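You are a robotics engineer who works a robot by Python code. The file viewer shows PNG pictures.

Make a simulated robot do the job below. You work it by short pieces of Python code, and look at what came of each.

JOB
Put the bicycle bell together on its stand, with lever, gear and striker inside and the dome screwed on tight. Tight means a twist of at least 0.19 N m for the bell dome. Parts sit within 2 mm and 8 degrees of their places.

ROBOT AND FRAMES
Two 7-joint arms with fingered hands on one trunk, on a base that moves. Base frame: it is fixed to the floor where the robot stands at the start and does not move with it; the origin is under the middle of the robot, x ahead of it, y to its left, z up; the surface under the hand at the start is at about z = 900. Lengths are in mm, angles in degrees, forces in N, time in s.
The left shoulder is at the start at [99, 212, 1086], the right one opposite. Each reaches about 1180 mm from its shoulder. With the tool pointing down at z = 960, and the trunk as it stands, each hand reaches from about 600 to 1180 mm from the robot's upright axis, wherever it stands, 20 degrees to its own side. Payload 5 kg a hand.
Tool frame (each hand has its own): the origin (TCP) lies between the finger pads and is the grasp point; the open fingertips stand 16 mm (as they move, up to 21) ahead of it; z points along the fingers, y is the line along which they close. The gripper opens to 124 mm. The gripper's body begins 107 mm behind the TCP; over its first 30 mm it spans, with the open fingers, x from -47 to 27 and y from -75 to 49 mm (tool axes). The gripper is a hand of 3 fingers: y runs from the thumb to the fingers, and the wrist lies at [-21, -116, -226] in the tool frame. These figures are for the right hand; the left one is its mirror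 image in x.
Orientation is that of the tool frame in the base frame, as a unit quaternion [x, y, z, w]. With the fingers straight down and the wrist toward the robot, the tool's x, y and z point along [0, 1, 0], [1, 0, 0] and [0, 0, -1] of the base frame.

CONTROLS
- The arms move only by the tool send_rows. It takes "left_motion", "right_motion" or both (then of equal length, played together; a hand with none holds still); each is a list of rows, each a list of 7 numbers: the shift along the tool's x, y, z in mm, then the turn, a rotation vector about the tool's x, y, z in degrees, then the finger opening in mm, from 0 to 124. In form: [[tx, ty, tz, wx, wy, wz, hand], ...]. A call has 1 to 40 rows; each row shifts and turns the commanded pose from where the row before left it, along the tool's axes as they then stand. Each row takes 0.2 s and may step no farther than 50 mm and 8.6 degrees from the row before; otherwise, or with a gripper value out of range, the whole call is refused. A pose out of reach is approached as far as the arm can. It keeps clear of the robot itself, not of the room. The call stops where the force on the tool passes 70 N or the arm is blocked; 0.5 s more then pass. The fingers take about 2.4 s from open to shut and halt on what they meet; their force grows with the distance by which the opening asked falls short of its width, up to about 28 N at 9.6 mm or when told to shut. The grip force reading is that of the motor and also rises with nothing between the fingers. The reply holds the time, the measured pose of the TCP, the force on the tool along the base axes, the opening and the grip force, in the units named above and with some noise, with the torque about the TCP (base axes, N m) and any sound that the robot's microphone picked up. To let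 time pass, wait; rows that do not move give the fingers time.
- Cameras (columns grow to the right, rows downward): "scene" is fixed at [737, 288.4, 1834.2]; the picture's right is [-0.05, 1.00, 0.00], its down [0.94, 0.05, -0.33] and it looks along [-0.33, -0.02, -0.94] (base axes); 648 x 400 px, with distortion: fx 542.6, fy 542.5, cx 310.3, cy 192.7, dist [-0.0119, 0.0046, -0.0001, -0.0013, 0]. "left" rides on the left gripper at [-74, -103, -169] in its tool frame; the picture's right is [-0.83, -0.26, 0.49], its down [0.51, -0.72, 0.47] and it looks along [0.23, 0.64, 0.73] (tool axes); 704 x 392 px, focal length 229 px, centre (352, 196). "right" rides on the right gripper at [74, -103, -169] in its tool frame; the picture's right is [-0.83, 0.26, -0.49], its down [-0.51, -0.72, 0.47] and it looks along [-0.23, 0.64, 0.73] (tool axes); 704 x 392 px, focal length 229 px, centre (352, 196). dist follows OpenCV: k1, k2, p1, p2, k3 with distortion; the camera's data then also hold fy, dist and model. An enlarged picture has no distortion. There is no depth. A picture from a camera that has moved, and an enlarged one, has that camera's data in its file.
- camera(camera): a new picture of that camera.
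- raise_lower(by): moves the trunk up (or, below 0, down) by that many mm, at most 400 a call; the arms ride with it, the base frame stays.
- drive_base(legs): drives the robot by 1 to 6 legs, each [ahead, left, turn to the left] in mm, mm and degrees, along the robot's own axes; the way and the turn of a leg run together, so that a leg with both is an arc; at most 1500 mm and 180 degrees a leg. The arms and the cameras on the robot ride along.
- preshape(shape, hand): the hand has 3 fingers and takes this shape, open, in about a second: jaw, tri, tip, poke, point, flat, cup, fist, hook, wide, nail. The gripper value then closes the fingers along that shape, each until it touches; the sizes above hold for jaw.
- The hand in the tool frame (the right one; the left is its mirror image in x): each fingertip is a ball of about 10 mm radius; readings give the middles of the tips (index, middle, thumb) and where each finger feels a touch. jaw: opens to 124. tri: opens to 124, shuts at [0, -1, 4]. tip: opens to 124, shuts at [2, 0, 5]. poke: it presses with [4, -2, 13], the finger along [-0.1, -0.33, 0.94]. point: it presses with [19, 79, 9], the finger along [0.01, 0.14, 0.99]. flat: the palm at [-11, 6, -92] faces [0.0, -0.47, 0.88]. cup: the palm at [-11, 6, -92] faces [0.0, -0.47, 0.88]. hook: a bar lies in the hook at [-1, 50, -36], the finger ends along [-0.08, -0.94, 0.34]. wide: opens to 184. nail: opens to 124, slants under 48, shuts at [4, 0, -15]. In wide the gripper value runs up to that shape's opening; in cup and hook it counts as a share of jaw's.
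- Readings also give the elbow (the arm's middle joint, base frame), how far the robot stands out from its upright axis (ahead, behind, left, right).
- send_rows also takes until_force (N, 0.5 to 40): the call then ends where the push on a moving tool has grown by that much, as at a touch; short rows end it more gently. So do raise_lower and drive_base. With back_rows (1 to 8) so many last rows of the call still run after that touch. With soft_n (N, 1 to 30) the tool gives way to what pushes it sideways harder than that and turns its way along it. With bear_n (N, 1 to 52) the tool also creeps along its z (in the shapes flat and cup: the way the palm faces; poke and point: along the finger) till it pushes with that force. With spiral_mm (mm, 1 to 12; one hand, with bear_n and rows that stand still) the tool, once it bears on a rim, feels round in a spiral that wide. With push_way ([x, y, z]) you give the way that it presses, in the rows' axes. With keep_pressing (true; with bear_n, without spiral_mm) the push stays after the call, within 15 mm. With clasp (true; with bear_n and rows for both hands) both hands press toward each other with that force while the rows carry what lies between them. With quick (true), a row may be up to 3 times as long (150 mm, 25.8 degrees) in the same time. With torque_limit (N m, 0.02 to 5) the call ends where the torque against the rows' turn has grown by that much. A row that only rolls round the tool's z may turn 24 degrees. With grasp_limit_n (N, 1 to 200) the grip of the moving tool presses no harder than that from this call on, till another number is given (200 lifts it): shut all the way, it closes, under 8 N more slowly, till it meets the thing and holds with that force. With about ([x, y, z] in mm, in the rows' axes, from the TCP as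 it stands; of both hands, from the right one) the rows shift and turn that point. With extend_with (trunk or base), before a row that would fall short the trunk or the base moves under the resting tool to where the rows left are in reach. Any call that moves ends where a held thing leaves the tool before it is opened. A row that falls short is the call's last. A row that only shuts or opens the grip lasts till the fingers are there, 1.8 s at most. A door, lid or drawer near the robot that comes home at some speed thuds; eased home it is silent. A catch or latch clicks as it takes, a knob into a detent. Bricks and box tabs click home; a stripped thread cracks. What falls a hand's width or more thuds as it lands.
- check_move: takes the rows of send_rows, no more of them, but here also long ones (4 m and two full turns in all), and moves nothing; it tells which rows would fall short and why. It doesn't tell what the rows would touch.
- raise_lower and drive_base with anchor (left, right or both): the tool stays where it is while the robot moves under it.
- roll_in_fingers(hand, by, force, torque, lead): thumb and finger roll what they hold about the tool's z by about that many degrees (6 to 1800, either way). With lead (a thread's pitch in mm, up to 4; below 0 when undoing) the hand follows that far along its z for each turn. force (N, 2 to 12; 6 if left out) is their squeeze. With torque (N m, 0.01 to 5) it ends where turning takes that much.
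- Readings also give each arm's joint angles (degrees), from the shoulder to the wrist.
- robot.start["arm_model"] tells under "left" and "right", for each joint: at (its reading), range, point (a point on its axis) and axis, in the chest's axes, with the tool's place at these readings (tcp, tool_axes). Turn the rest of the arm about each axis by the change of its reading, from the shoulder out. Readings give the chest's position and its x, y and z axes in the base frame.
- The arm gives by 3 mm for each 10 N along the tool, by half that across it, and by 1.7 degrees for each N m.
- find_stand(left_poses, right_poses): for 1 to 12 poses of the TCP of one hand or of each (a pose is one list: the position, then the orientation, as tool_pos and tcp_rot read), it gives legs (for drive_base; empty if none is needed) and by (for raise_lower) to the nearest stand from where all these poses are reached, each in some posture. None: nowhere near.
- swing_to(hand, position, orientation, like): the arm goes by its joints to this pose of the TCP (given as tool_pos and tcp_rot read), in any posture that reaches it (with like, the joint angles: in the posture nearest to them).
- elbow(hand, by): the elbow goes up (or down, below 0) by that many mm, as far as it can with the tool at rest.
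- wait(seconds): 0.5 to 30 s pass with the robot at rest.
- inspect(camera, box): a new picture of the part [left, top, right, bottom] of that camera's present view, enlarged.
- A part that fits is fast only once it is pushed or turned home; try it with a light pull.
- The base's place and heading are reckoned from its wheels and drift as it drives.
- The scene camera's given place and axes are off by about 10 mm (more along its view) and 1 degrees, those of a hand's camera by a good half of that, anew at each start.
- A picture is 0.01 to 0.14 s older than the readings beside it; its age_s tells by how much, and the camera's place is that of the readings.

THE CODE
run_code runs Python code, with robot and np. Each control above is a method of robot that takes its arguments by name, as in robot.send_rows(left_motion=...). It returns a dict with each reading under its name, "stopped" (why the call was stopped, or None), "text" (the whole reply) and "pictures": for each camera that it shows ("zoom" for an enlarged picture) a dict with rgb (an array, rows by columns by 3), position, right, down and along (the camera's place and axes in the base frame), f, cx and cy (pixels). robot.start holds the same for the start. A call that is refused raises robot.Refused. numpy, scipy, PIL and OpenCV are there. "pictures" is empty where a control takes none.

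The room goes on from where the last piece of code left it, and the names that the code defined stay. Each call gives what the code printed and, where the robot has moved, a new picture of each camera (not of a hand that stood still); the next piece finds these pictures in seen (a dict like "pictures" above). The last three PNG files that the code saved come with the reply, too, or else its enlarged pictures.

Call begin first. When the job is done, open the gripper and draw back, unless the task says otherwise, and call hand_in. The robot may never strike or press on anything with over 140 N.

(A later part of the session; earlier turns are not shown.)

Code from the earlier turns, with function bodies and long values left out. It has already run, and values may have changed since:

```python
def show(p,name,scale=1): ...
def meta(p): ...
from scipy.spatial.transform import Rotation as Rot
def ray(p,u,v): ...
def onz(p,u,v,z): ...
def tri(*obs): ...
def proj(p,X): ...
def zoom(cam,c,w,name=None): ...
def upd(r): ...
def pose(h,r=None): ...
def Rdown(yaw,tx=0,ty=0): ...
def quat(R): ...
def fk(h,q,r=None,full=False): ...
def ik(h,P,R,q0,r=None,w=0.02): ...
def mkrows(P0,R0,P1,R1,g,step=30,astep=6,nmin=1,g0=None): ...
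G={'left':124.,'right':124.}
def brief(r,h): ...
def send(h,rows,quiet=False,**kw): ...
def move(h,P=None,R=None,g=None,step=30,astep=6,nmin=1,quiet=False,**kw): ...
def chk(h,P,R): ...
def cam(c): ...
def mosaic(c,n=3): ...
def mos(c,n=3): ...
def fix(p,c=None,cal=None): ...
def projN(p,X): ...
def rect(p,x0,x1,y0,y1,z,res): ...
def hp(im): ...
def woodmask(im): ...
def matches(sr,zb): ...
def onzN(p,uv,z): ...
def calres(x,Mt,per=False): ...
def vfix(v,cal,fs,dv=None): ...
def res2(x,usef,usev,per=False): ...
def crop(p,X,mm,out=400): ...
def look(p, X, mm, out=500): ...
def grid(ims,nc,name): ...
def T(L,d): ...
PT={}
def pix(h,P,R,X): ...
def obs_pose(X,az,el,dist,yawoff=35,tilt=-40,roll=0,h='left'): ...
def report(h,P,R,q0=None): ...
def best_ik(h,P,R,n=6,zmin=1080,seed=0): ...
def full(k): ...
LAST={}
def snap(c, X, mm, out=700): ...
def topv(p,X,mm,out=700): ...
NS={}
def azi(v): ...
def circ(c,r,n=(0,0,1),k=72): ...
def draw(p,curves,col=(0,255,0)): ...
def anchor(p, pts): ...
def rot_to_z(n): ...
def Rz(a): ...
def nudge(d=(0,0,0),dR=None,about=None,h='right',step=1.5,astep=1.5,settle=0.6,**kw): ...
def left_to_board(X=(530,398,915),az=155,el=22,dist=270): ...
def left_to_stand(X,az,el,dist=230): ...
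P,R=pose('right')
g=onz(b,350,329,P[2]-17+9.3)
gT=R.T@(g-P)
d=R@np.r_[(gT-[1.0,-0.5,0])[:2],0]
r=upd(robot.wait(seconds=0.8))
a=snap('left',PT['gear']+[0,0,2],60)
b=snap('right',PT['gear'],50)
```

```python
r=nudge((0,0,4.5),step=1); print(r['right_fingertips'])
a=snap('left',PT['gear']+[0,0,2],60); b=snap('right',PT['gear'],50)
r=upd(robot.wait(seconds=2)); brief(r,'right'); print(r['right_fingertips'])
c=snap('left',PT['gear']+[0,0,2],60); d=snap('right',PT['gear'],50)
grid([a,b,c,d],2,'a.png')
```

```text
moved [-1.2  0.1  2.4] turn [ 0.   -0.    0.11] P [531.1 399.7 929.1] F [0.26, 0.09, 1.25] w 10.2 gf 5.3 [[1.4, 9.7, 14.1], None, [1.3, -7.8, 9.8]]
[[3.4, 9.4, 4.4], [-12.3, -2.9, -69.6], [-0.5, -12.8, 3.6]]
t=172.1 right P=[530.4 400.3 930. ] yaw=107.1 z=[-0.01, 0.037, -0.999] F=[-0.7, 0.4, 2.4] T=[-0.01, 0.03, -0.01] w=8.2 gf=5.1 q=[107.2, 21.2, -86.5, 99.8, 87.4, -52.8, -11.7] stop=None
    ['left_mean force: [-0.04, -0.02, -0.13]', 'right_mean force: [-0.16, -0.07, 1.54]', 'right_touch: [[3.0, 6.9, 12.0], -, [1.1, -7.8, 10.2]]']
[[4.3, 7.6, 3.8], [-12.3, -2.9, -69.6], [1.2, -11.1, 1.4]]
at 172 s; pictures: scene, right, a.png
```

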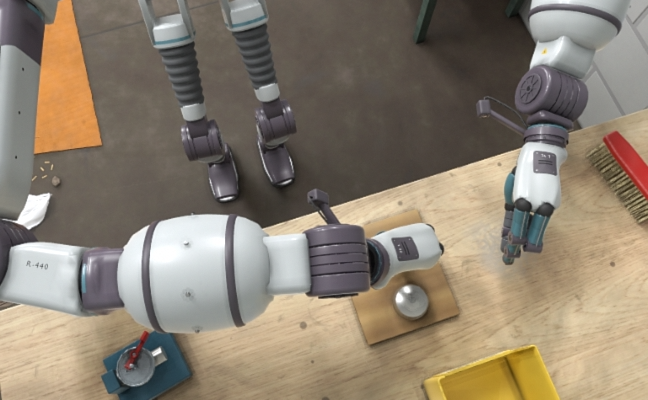

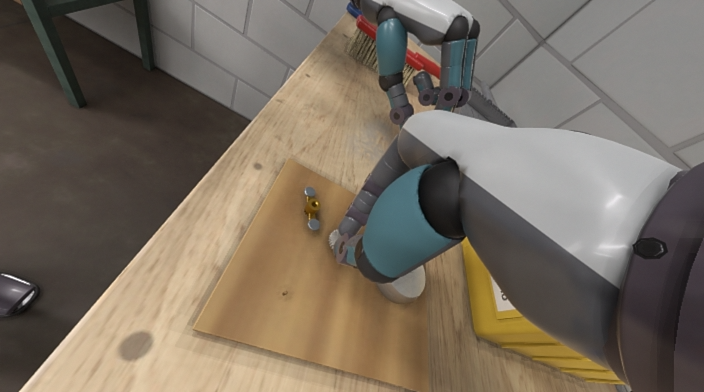

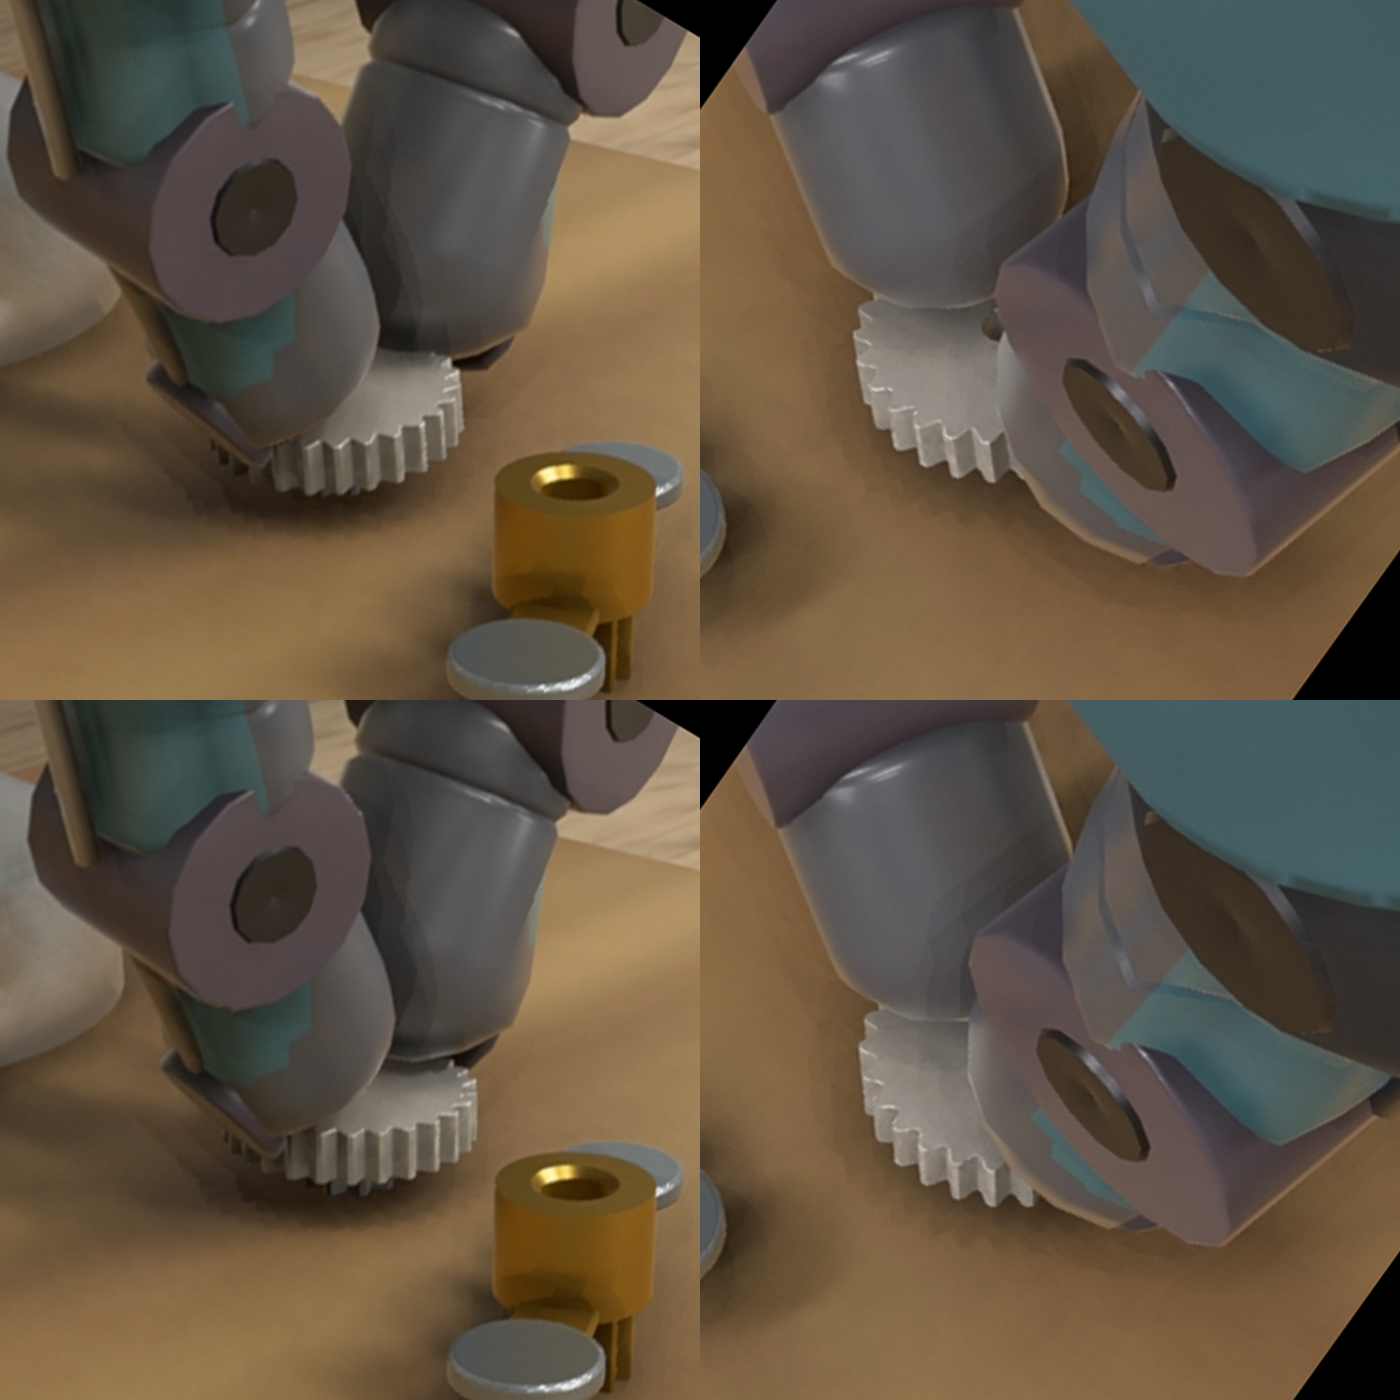

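```python
r=send('right',[[0,0,-1.0,0,0,0,36]]*3); 
r=nudge((0,0,35),step=8)
r=upd(robot.preshape(shape='nail',hand='right')); G['right']=124
r=move('right',R=Rdown(107),g=34,nmin=3); r=upd(robot.wait(seconds=1.0)); brief(r,'right'); print(r['right_fingertips'])
a=snap('left',PT['gear']+[0,0,25],90); b=snap('right',PT['gear'],60)
grid([draw(x,[PT['gear'],circ(PT['gear'],10.8)]) for x in(a,b)],2,'a.png')
```

```text
t=173.7 right P=[532.2 400.  933.1] yaw=107.1 z=[-0.01, 0.037, -0.999] F=[0.6, 0.2, 0.6] T=[-0.01, 0.04, -0.03] w=36.9 gf=0.1 q=[107.3, 21.2, -86.3, 99.8, 87.5, -53.0, -11.7] stop=None
    ["right joints allow a turn about the tool's z of: [170.0, -160.0]"]
moved [-0.5  0.8 34.8] turn [0. 0. 0.] P [531.7 400.8 967.9] F [-0.14, -0.32, -0.08] w 36.9 gf 0.1 None
t=177.5 right P=[532.  401.1 968.3] yaw=107.0 z=[-0.0, 0.002, -1.0] F=[-0.1, 0.1, -0.1] T=[0.01, 0.0, -0.05] w=66.4 gf=0.2 q=[110.0, 20.4, -84.9, 99.8, 89.2, -56.8, -10.3] stop=None
    ["right joints allow a turn about the tool's z of: [170.0, -160.0]"]
t=178.6 right P=[531.9 401.1 968.1] yaw=107.0 z=[-0.0, 0.002, -1.0] F=[0.2, -0.6, -0.3] T=[0.03, 0.0, -0.01] w=35.9 gf=2.9 q=[109.9, 20.4, -84.9, 99.8, 89.2, -56.8, -10.3] stop=None
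    ['left_mean force: [0.03, -0.02, 0.17]', 'right_mean force: [0.21, -0.08, 0.28]']
[[4.0, 26.3, -14.7], [-11.5, -4.0, -57.8], [3.5, -28.9, -16.9]]
at 179 s; pictures: scene, right, a.png
```

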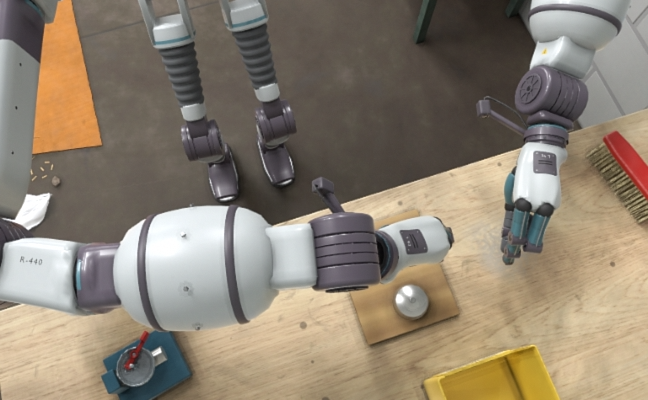

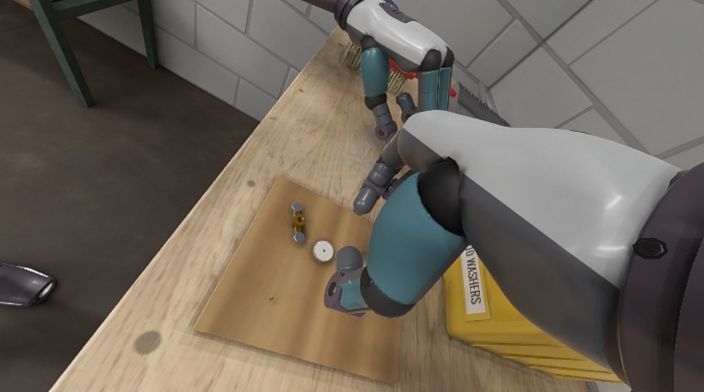

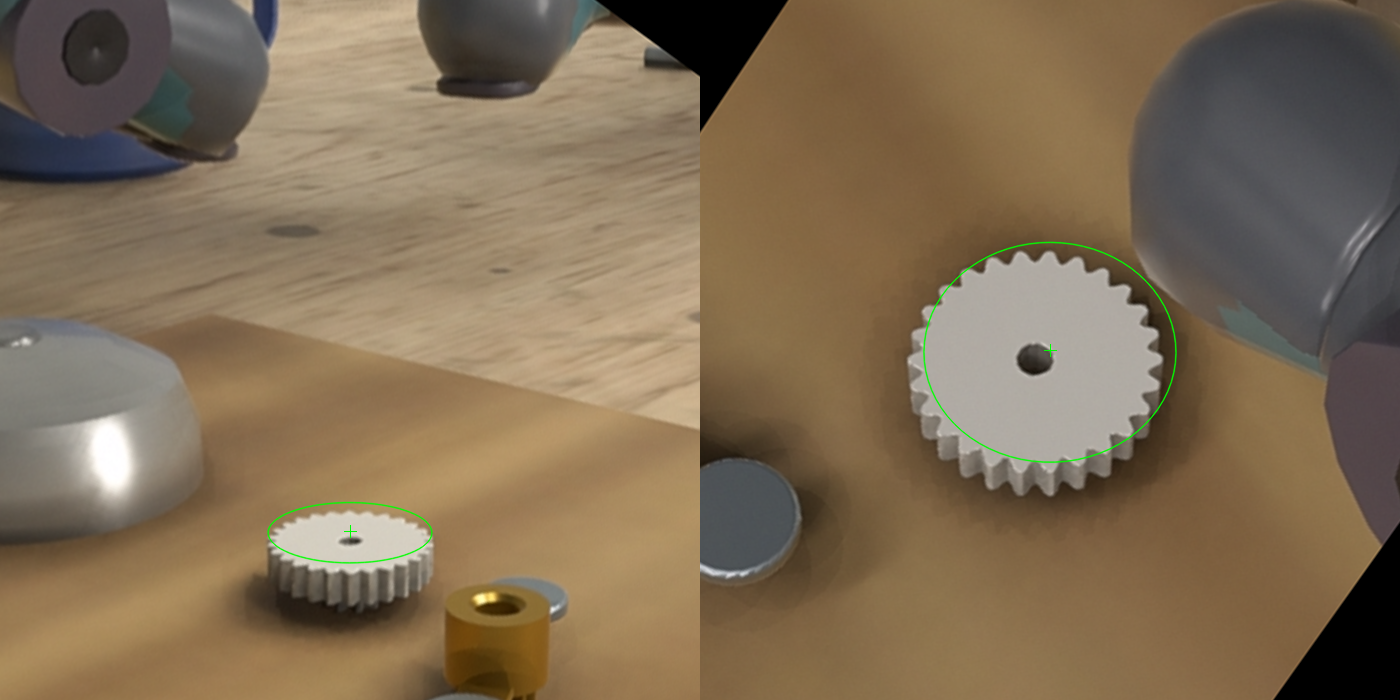

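```python
g=onz(b,335,359,918.2); print(g)
Rg=Rdown(107,-2.4); gT=np.array([3.8,-0.7,-7.5])
Pg=g-Rg@gT; print(Pg)
r=move('right',Pg+[0,0,12],Rg,g=26,step=8); r=nudge((0,0,-10),step=1.5,until_force=4); print(r['right_fingertips'])
a=snap('left',PT['gear']+[0,0,0],60); b=snap('right',PT['gear'],50)
grid([a,b],2,'a.png')
```

```text
[528.05 397.54 918.2 ]
[531.39 399.62 910.74]
t=180.3 right P=[530.8 399.  921. ] yaw=107.1 z=[-0.007, 0.033, -0.999] F=[0.2, -0.2, 0.4] T=[0.02, 0.02, 0.02] w=26.3 gf=0.0 q=[106.1, 21.3, -86.3, 99.9, 86.5, -52.8, -11.8] stop=None
    ["right joints allow a turn about the tool's z of: [170.0, -160.0]"]
moved [-0.4 -0.7 -7.7] turn [0.21 0.15 0.  ] P [530.4 398.3 913.3] F [-0.13, 0.25, 0.05] w 26.3 gf 0.1 None
[[5.6, 22.9, -14.3], [-13.1, -3.4, -57.1], [3.4, -24.5, -16.4]]
at 183 s; pictures: scene, right, a.png
```

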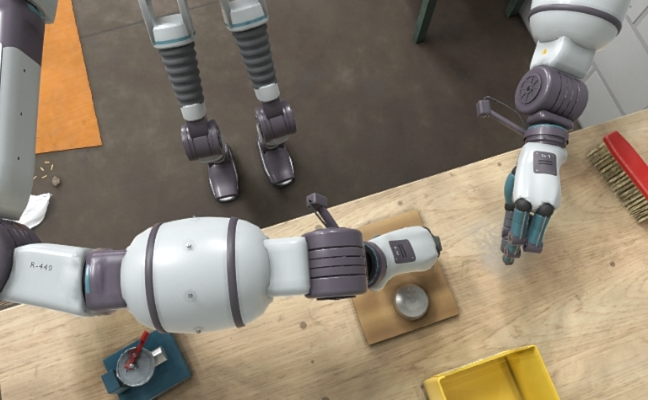

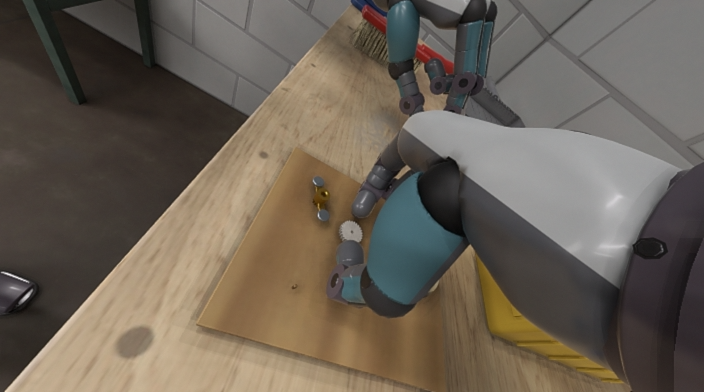

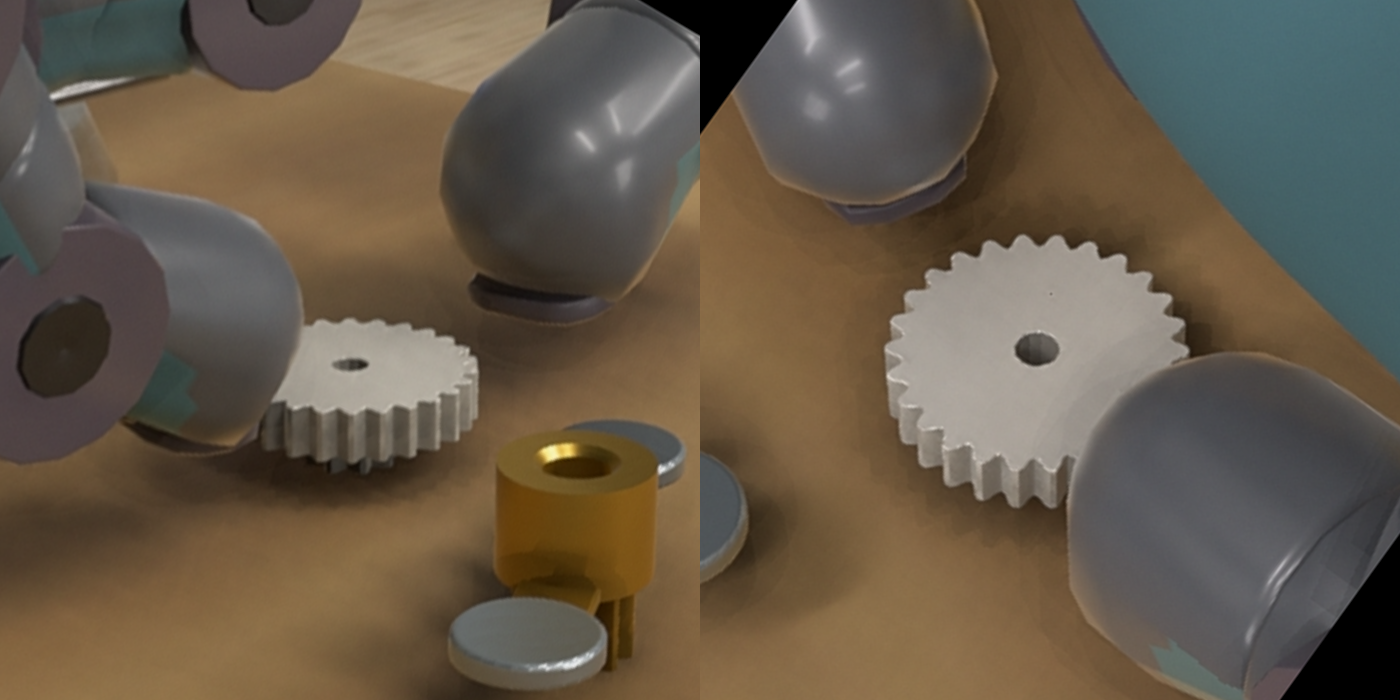

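```python
def in_tool(p,u,v,zt):
    P,R=p['tool']; o,d=ray(p,u,v); o=R.T@(o-P); d=R.T@d; return o+d*(zt-o[2])/d[2]
gT=in_tool(b,337,349,-5.2); print(gT)
P,R=pose('right'); d=R@np.r_[(gT-[4.2,-0.8,0])[:2],0]; print(d)
r=nudge(np.r_[d[:2],-2.7],step=1)
r=move('right',g=19,nmin=2,quiet=True); r=upd(robot.wait(seconds=0.8)); print(r['right_fingertips'],r['right_grip_width'])
a=snap('left',PT['gear']+[0,0,0],60); b=snap('right',PT['gear'],50)
grid([a,b],2,'a.png')
```

```text
[ 1.78  0.56 -5.2 ]
[1.91 2.01 0.06]
moved [ 2.4  3.8 -2.8] turn [0. 0. 0.] P [532.8 402.1 910.5] F [-0.12, 0.32, 0.25] w 26.3 gf 0.0 None
[[4.6, 19.7, -13.4], [-13.1, -5.6, -55.7], [2.1, -20.1, -17.1]] 19.1
at 187 s; pictures: scene, right, a.png
```

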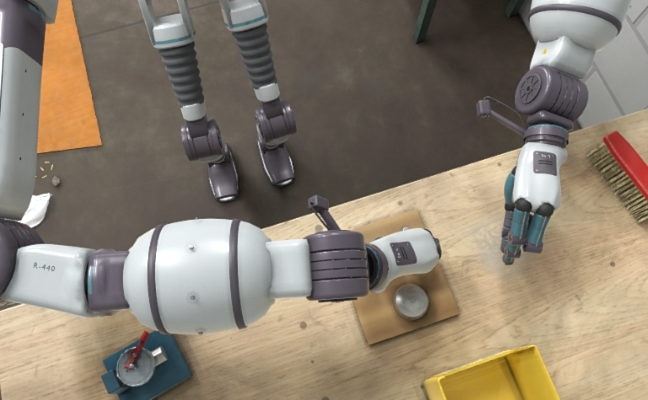

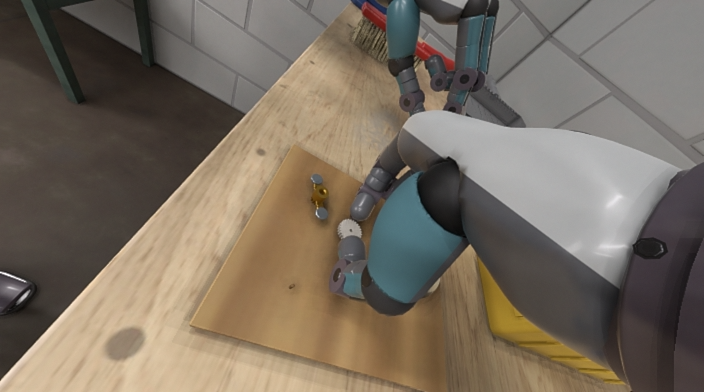

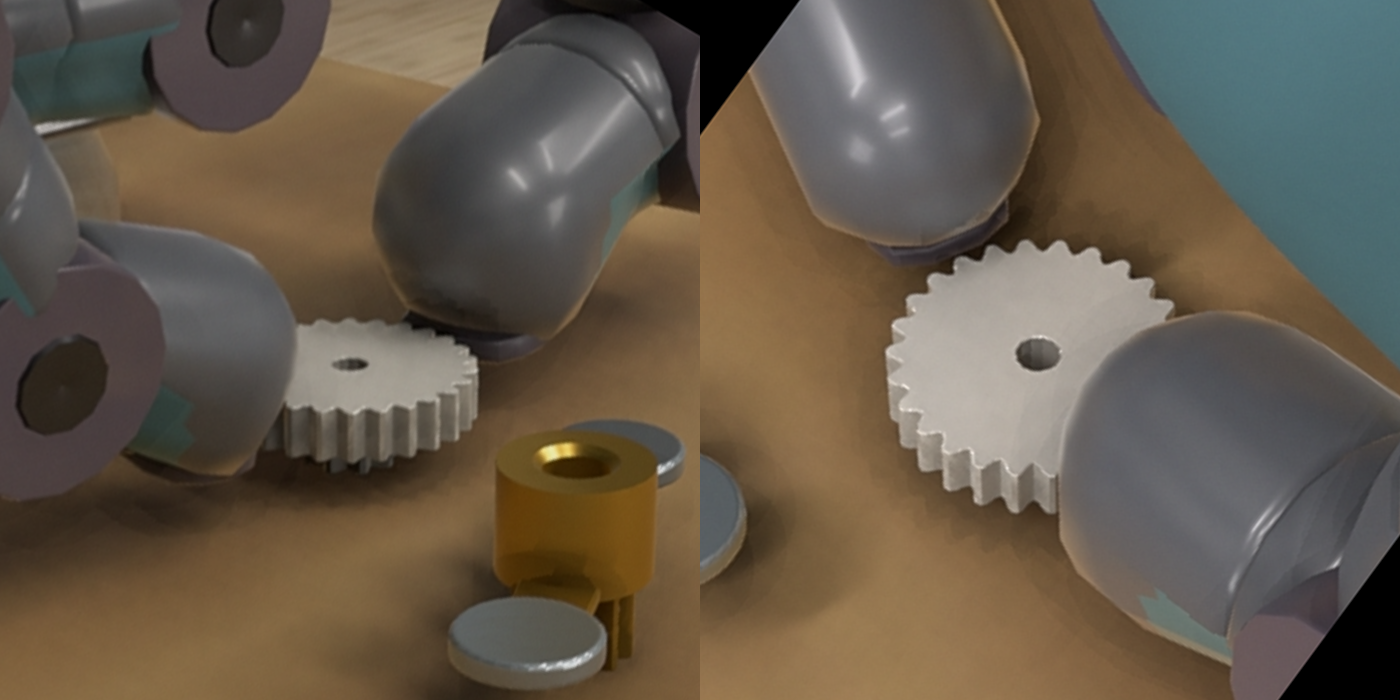

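```python
print(in_tool(b,339,353,-8.2))
r=send('right',[[0,0,0,0,0,0,0]]*2,grasp_limit_n=5); r=upd(robot.wait(seconds=0.8)); brief(r,'right'); print(r['right_fingertips'])
a=snap('left',PT['gear']+[0,0,2],60); b=snap('right',PT['gear'],50)
r=nudge((0,0,4),step=1); print(r['right_fingertips'])
c=snap('left',PT['gear']+[0,0,2],60); d=snap('right',PT['gear']+[0,0,4],50)
grid([a,b,c,d],2,'a.png')
```

```text
[ 5.26 -2.6  -8.2 ]
t=188.2 right P=[532.8 402.  910.4] yaw=107.1 z=[-0.01, 0.037, -0.999] F=[-0.7, 0.0, 0.1] T=[0.01, 0.0, 0.02] w=12.5 gf=5.1 q=[105.5, 21.0, -87.1, 98.9, 86.3, -51.9, -12.6] stop=None
    ['left_mean force: [0.12, -0.13, -0.14]', 'right_mean force: [-0.01, 0.16, 0.18]', 'right_touch: [[4.1, 8.5, -6.2], -, [2.7, -10.8, -7.0]]', "right joints allow a turn about the tool's z of: [170.0, -160.0]"]
t=189.0 right P=[532.8 402.  910.6] yaw=107.1 z=[-0.01, 0.037, -0.999] F=[0.6, 0.2, -0.2] T=[0.02, 0.02, 0.01] w=11.6 gf=5.2 q=[105.5, 21.0, -87.1, 99.0, 86.3, -51.9, -12.6] stop=None
    ['left_mean force: [0.31, -0.03, 0.0]', 'right_mean force: [-0.07, 0.09, 0.06]', 'right_touch: [[4.3, 8.4, -6.2], -, [2.8, -10.1, -6.1]]']
[[6.5, 15.5, -13.4], [-13.4, -3.9, -67.7], [2.9, -16.7, -16.9]]
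moved [-0.3 -1.8  1.6] turn [0. 0. 0.] P [532.5 400.2 912.2] F [0.1, -0.05, -0.17] w 11.5 gf 5.1 [[3.7, 9.7, -6.1], None, [2.9, -11.4, -6.0]]
[[6.5, 15.5, -13.4], [-13.4, -3.9, -67.7], [2.9, -16.7, -16.9]]
at 191 s; pictures: scene, right, a.png
```

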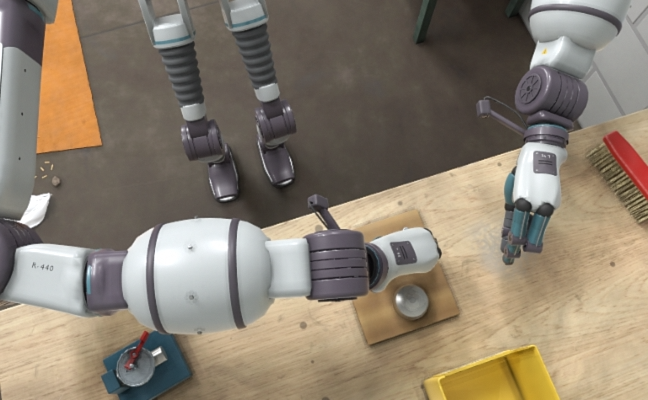

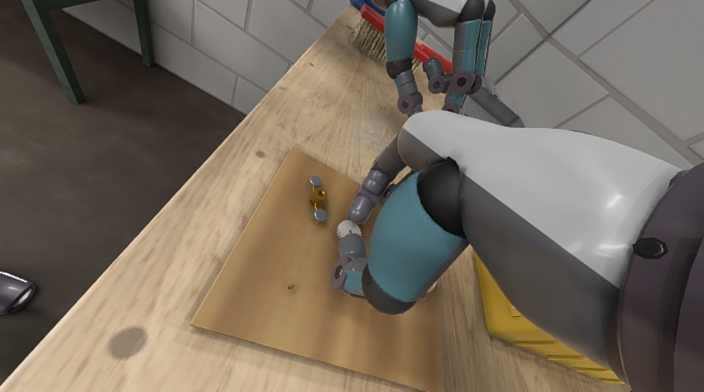

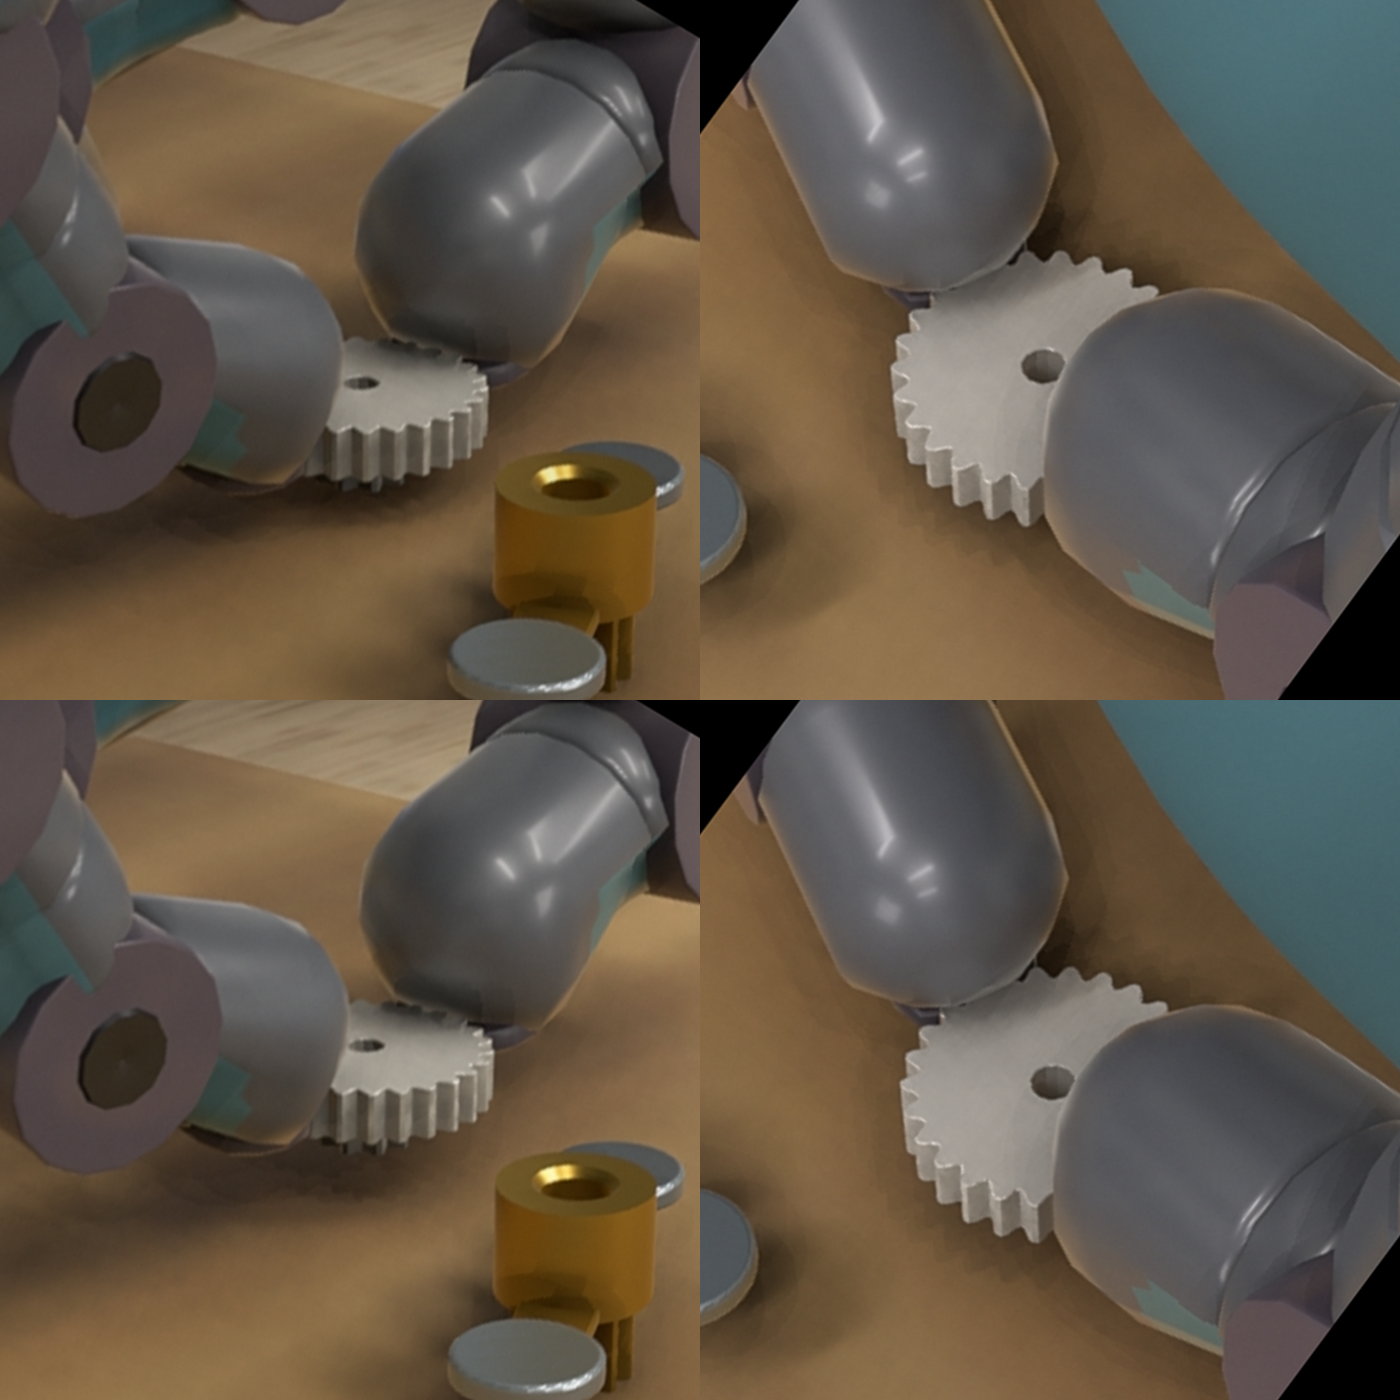

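```python
r=nudge((0,0,12),step=2,settle=0); r=nudge((0,0,65),step=10); print(r['right_fingertips'])
P,R=pose('right'); gT=np.array([4.3,-1.3,-8.3]); X=P+R@gT; print(X,LAST['left']['position'])
a=snap('left',X-[0,0,3],45); b=snap('right',X,45)
c=snap('left',PT['gear']-[0,0,5],60); d=snap('left',PT['striker']-[0,0,8],55)
grid([a,b,c,d],2,'a.png')
```

```text
moved [-0.7 -0.4 12.9] turn [0. 0. 0.] P [531.8 399.8 925.1] F None w 11.5 gf 4.8 [[4.3, 9.5, -6.1], None, [2.8, -10.6, -6.7]]
moved [ 1.2  0.2 65.2] turn [0. 0. 0.] P [533.  400.  990.3] F [0.0, -0.19, 0.37] w 11.5 gf 4.8 [[3.3, 9.2, -5.4], None, [3.4, -10.9, -6.0]]
[[6.5, 15.5, -13.4], [-13.4, -3.9, -67.7], [3.2, -18.1, -16.0]]
[529.35 397.19 998.54] [ 306.5   520.77 1018.45]
at 194 s; pictures: scene, right, a.png
```

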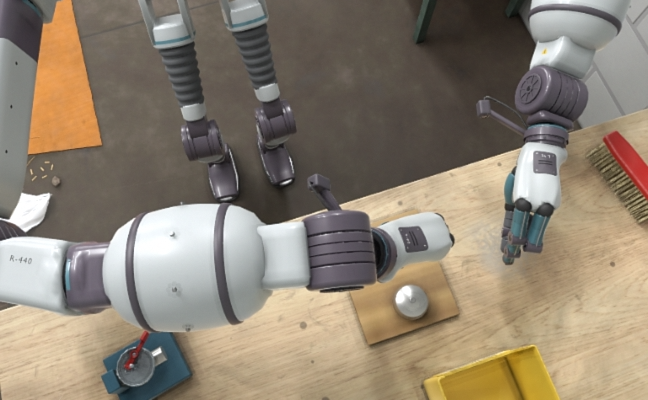

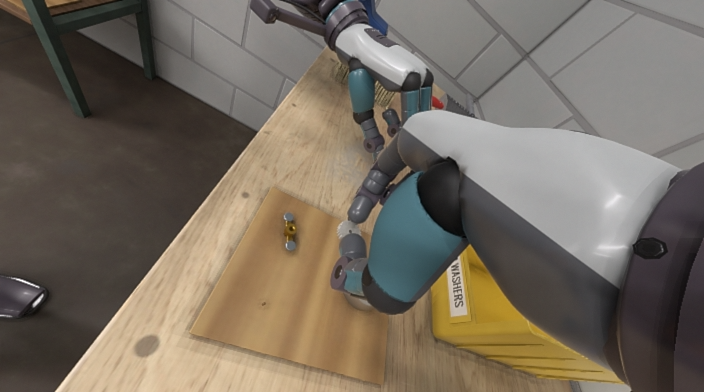

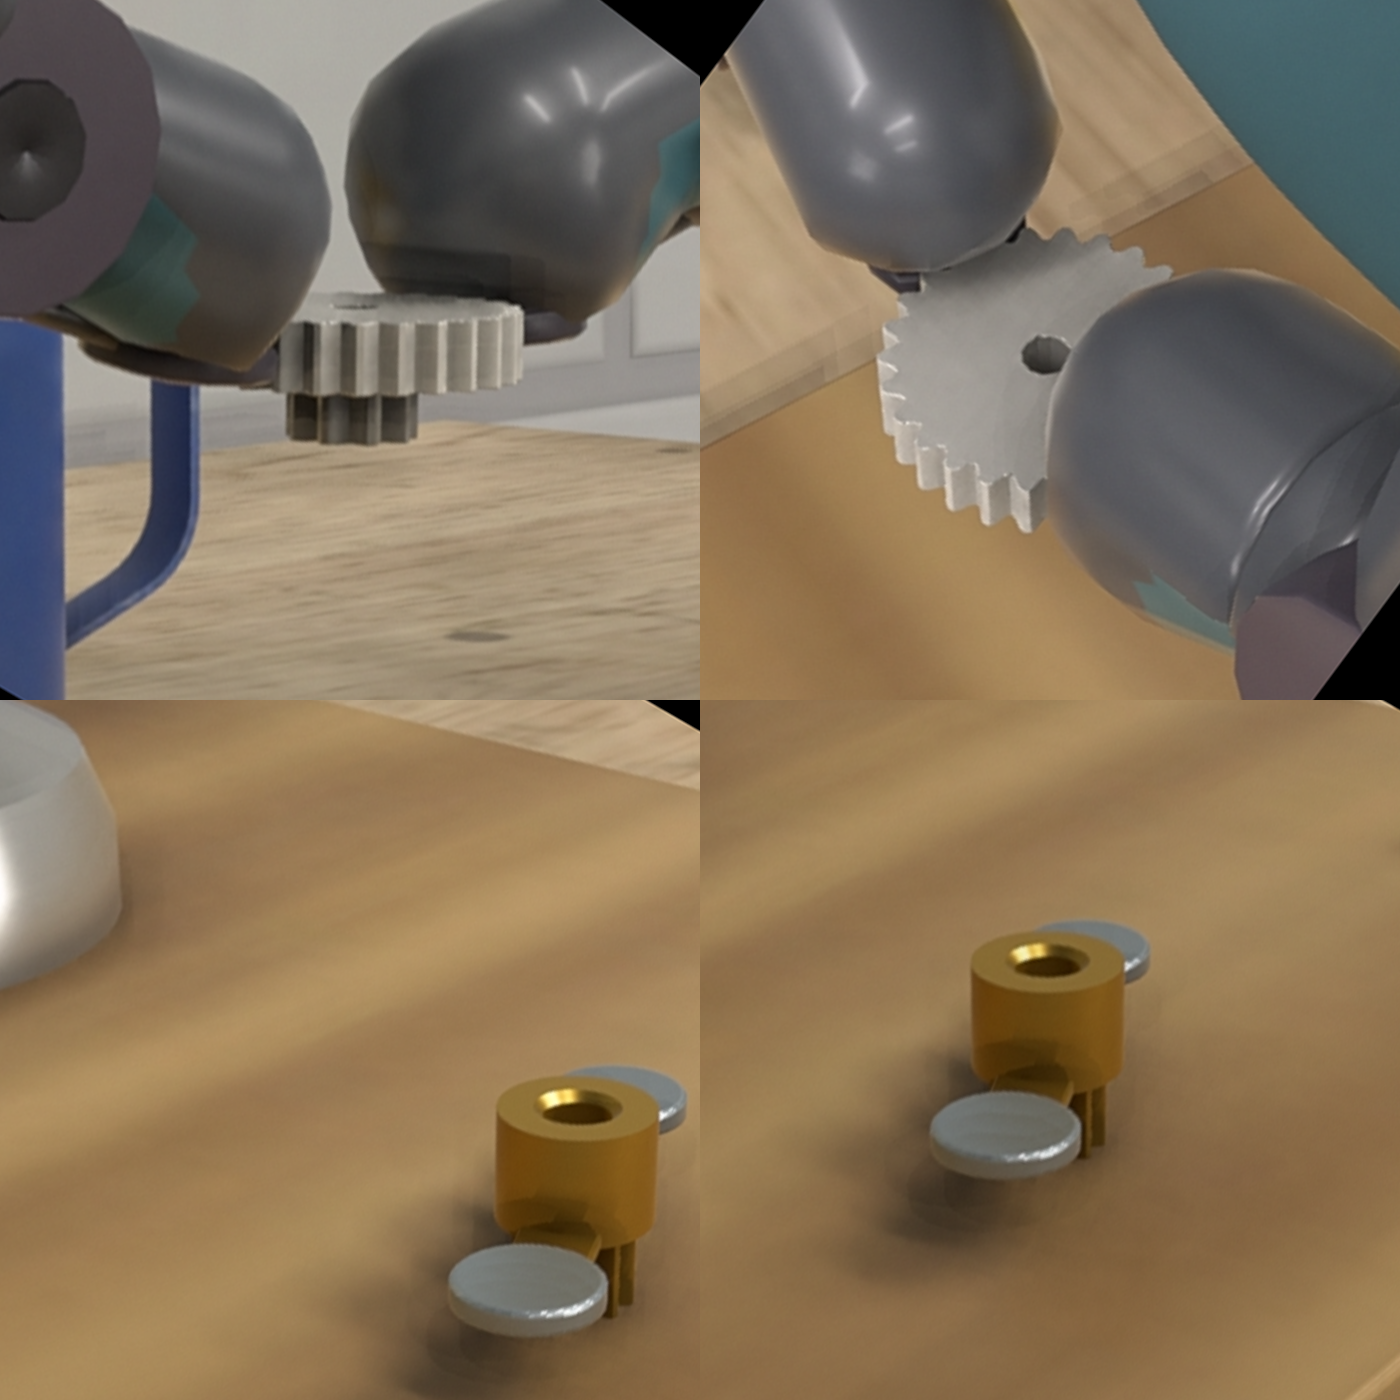

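```python
X,e=tri((a,355,301),(b,346,353)); P,R=pose('right'); print(R.T@(X-P),e); gT=in_tool(b,346,353,-8.3); print(gT)
r=nudge((0,0,55),step=15,settle=0)
Rp=Rz(33-107)@pose('right')[1]; Pp=np.r_[NS['gpin'][:2],1040]-Rp@gT
r=move('right',np.r_[Pp[:2],1045],Rp,step=20,astep=4)
P,R=pose('left'); move('left',P+[0,-20,120],R,quiet=True)
r=move('left',[540,420,1170],Rdown(-30,-40))
Pn,Rn=np.array([600,340,1170.]),Rdown(-40,-40,0)
q,e=ik('left',Pn,Rn,np.array([90,50,-65,115,60,-20,20.])); print(q,e)
r=upd(robot.swing_to(hand='left',position=Pn.tolist(),orientation=quat(Rn),like=q.tolist())); brief(r,'left'); print(r['left_elbow'])
```

```text
[ 4.66 -1.43 -8.45] [0.05, 0.05]
[ 4.64 -1.38 -8.3 ]
moved [-0.4  0.5 54.4] turn [0. 0. 0.] P [ 532.6  400.5 1044.7] F None w 11.4 gf 5.3 [[3.5, 8.7, -6.1], None, [3.9, -10.1, -6.6]]
t=200.9 right P=[ 732.    -8.5 1046.7] yaw=32.8 z=[0.032, 0.012, -0.999] F=[0.3, 0.4, -0.8] T=[-0.02, 0.04, 0.01] w=11.3 gf=5.3 q=[115.2, 67.6, -82.4, 122.5, 64.7, -66.5, 46.2] stop=None
    ['right_touch: [[3.3, 9.3, -5.5], -, [2.6, -9.9, -6.6]]', "right joints allow a turn about the tool's z of: [140.0, -210.0]"]
t=204.7 left P=[ 540.7  421.  1168.7] yaw=-30.0 z=[0.555, -0.322, -0.767] F=[0.5, -0.6, 0.5] T=[0.01, 0.02, 0.03] w=7.4 gf=0.1 q=[99.7, 82.1, -64.4, 125.9, 109.1, -21.2, -17.1] stop=None
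    ['right_touch: [[3.7, 9.0, -6.3], -, [1.9, -11.0, -6.5]]', "left joints allow a turn about the tool's z of: [180.0, 0.0]"]
[ 86.58  64.15 -46.17 120.55 101.91 -33.52 -15.69] 0.016579097646278077
t=206.2 left P=[ 600.2  339.8 1170.2] yaw=-39.7 z=[0.492, -0.413, -0.766] F=[0.3, 0.1, -0.2] T=[0.0, 0.0, 0.03] w=7.4 gf=0.1 q=[103.7, 68.6, -66.8, 120.5, 110.1, -25.4, -20.0] stop=None
    ['right_touch: [[2.8, 8.6, -5.1], -, [2.5, -10.9, -5.5]]']
[42.7, 703.2, 1187.5]
at 206 s; pictures: scene, right, left
```

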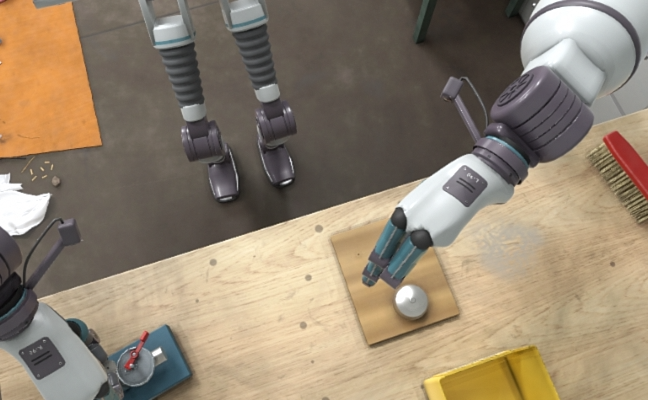

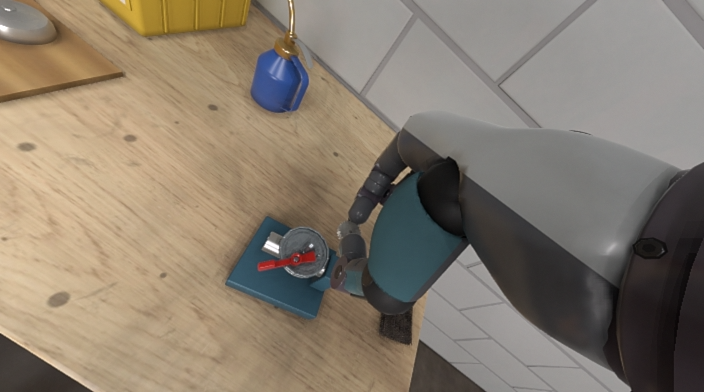

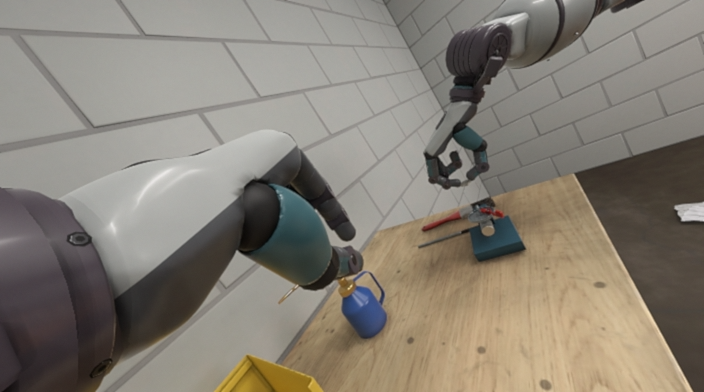

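```python
left_to_stand([724,0,988],100,12,235)
away=np.array([np.cos(np.radians(-57)),np.sin(np.radians(-57)),0])
Pp=np.r_[NS['gpin'][:2],1013]-Rp@gT+2*away
r=move('right',Pp,Rp,step=6); r=upd(robot.wait(seconds=0.6))
a=snap('left',[725,0,995],55); b=snap('right',[722,0,996],70)
P,R=pose('right'); X=P+R@gT; print(X)
grid([draw(x,[NS['lpin'],NS['post'],NS['gpin'],X]) for x in(a,b)],2,'a.png')
```

```text
[830.66  87.86 973.82]
t=212.2 left P=[830.6  87.6 974.3] yaw=-64.9 z=[0.282, -0.578, -0.766] F=[0.5, -0.8, 0.1] T=[-0.02, -0.02, 0.01] w=7.4 gf=0.2 q=[90.5, 19.8, -64.2, 75.4, 121.6, -41.5, -62.8] stop=None
    ['right_touch: [[2.7, 9.3, -5.3], -, [1.9, -10.7, -6.1]]', "left joints allow a turn about the tool's z of: [130.0, -20.0]"]
[347.7, 487.9, 1033.0] [ 750.09  307.9  1072.98]
t=214.9 right P=[ 736.1   -9.7 1004.1] yaw=33.4 z=[0.038, 0.02, -0.999] F=[0.5, 0.1, 0.6] T=[-0.01, 0.0, 0.01] w=11.3 gf=5.9 q=[112.6, 68.0, -84.5, 122.1, 61.0, -62.5, 46.7] stop=None
    ['right_touch: [[3.2, 9.0, -6.1], -, [6.0, -9.9, -5.9]]', "right joints allow a turn about the tool's z of: [120.0, -210.0]"]
[ 731.99   -6.73 1012.51]
at 215 s; pictures: scene, right, left, a.png
```

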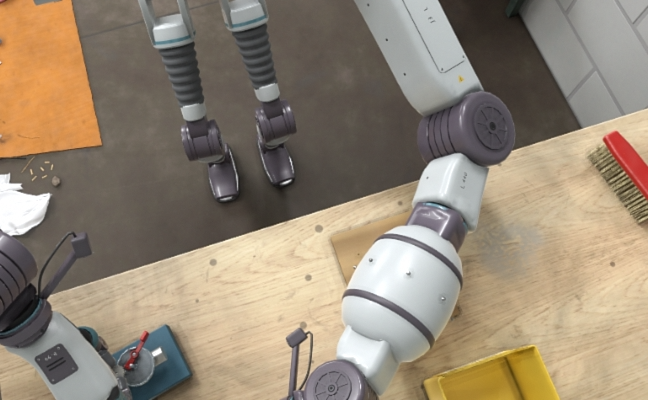

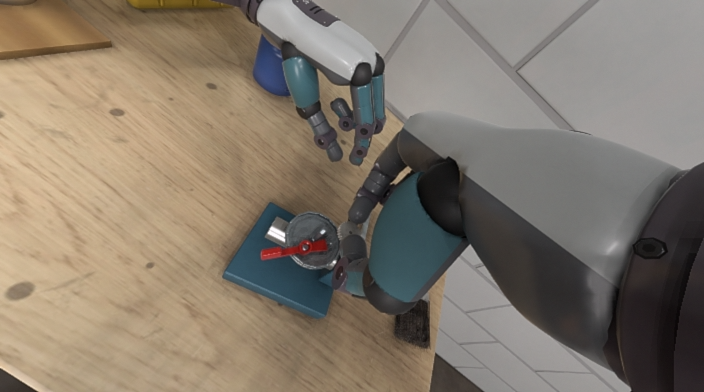

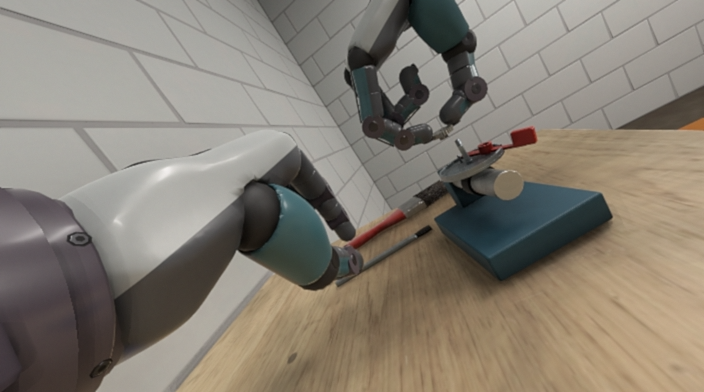

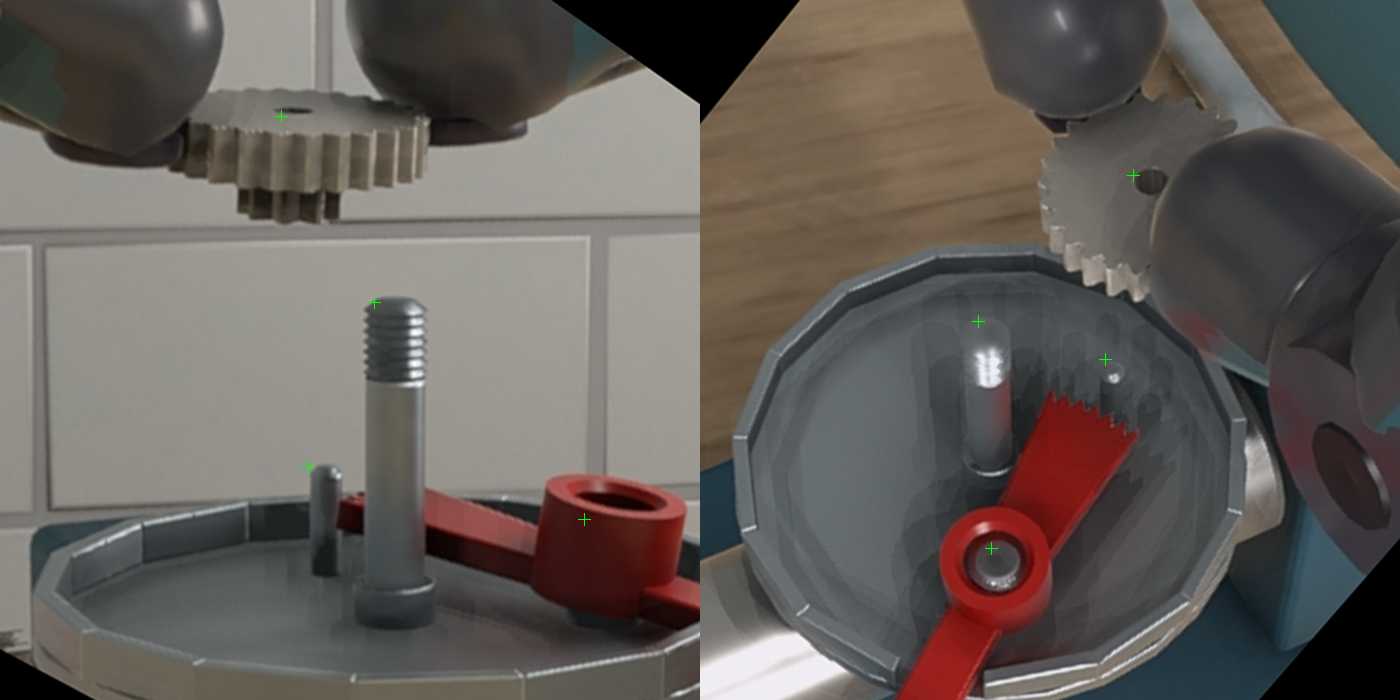

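```python
A=anchor(a,[(NS['gpin']+[0,0,0.3],(327,465)),(NS['post'],(396,299))]); B=anchor(b,[(NS['gpin'],(414,372)),(NS['post'],(289,335)),(NS['lpin'],(296,561))])
print(A['shift'],A['spread'],B['shift'],B['spread'])
Xg,e=tri((A,293,111),(B,451,181)); Xp,e2=tri((A,327,466),(B,414,372)); print(Xg,e,Xp,e2,Xg-Xp)
d=Xp-Xg+0.8*away; d[2]+=8.7+2.0; print(d)
r=nudge(d,step=2.5)
a=snap('left',[726,0,987],45); b=snap('right',[722,0,990],55)
grid([a,b],2,'a.png')
```

```text
[ 1.52  0.32 -0.06] [0.06 0.04 0.22] [0.97 0.93 0.69] [0.04 0.21 0.07]
[ 732.84   -7.51 1012.77] [0.02, 0.02] [729.52  -5.07 984.19] [0.03, 0.03] [ 3.32 -2.44 28.59]
[ -2.89   1.77 -17.89]
moved [ -1.6   2.  -17.4] turn [0.05 0.1  0.  ] P [734.4  -7.7 986.9] F [0.19, -0.2, -0.15] w 11.3 gf 4.4 [[3.1, 8.9, -5.8], None, [3.5, -11.1, -5.7]]
at 218 s; pictures: scene, right, a.png
```

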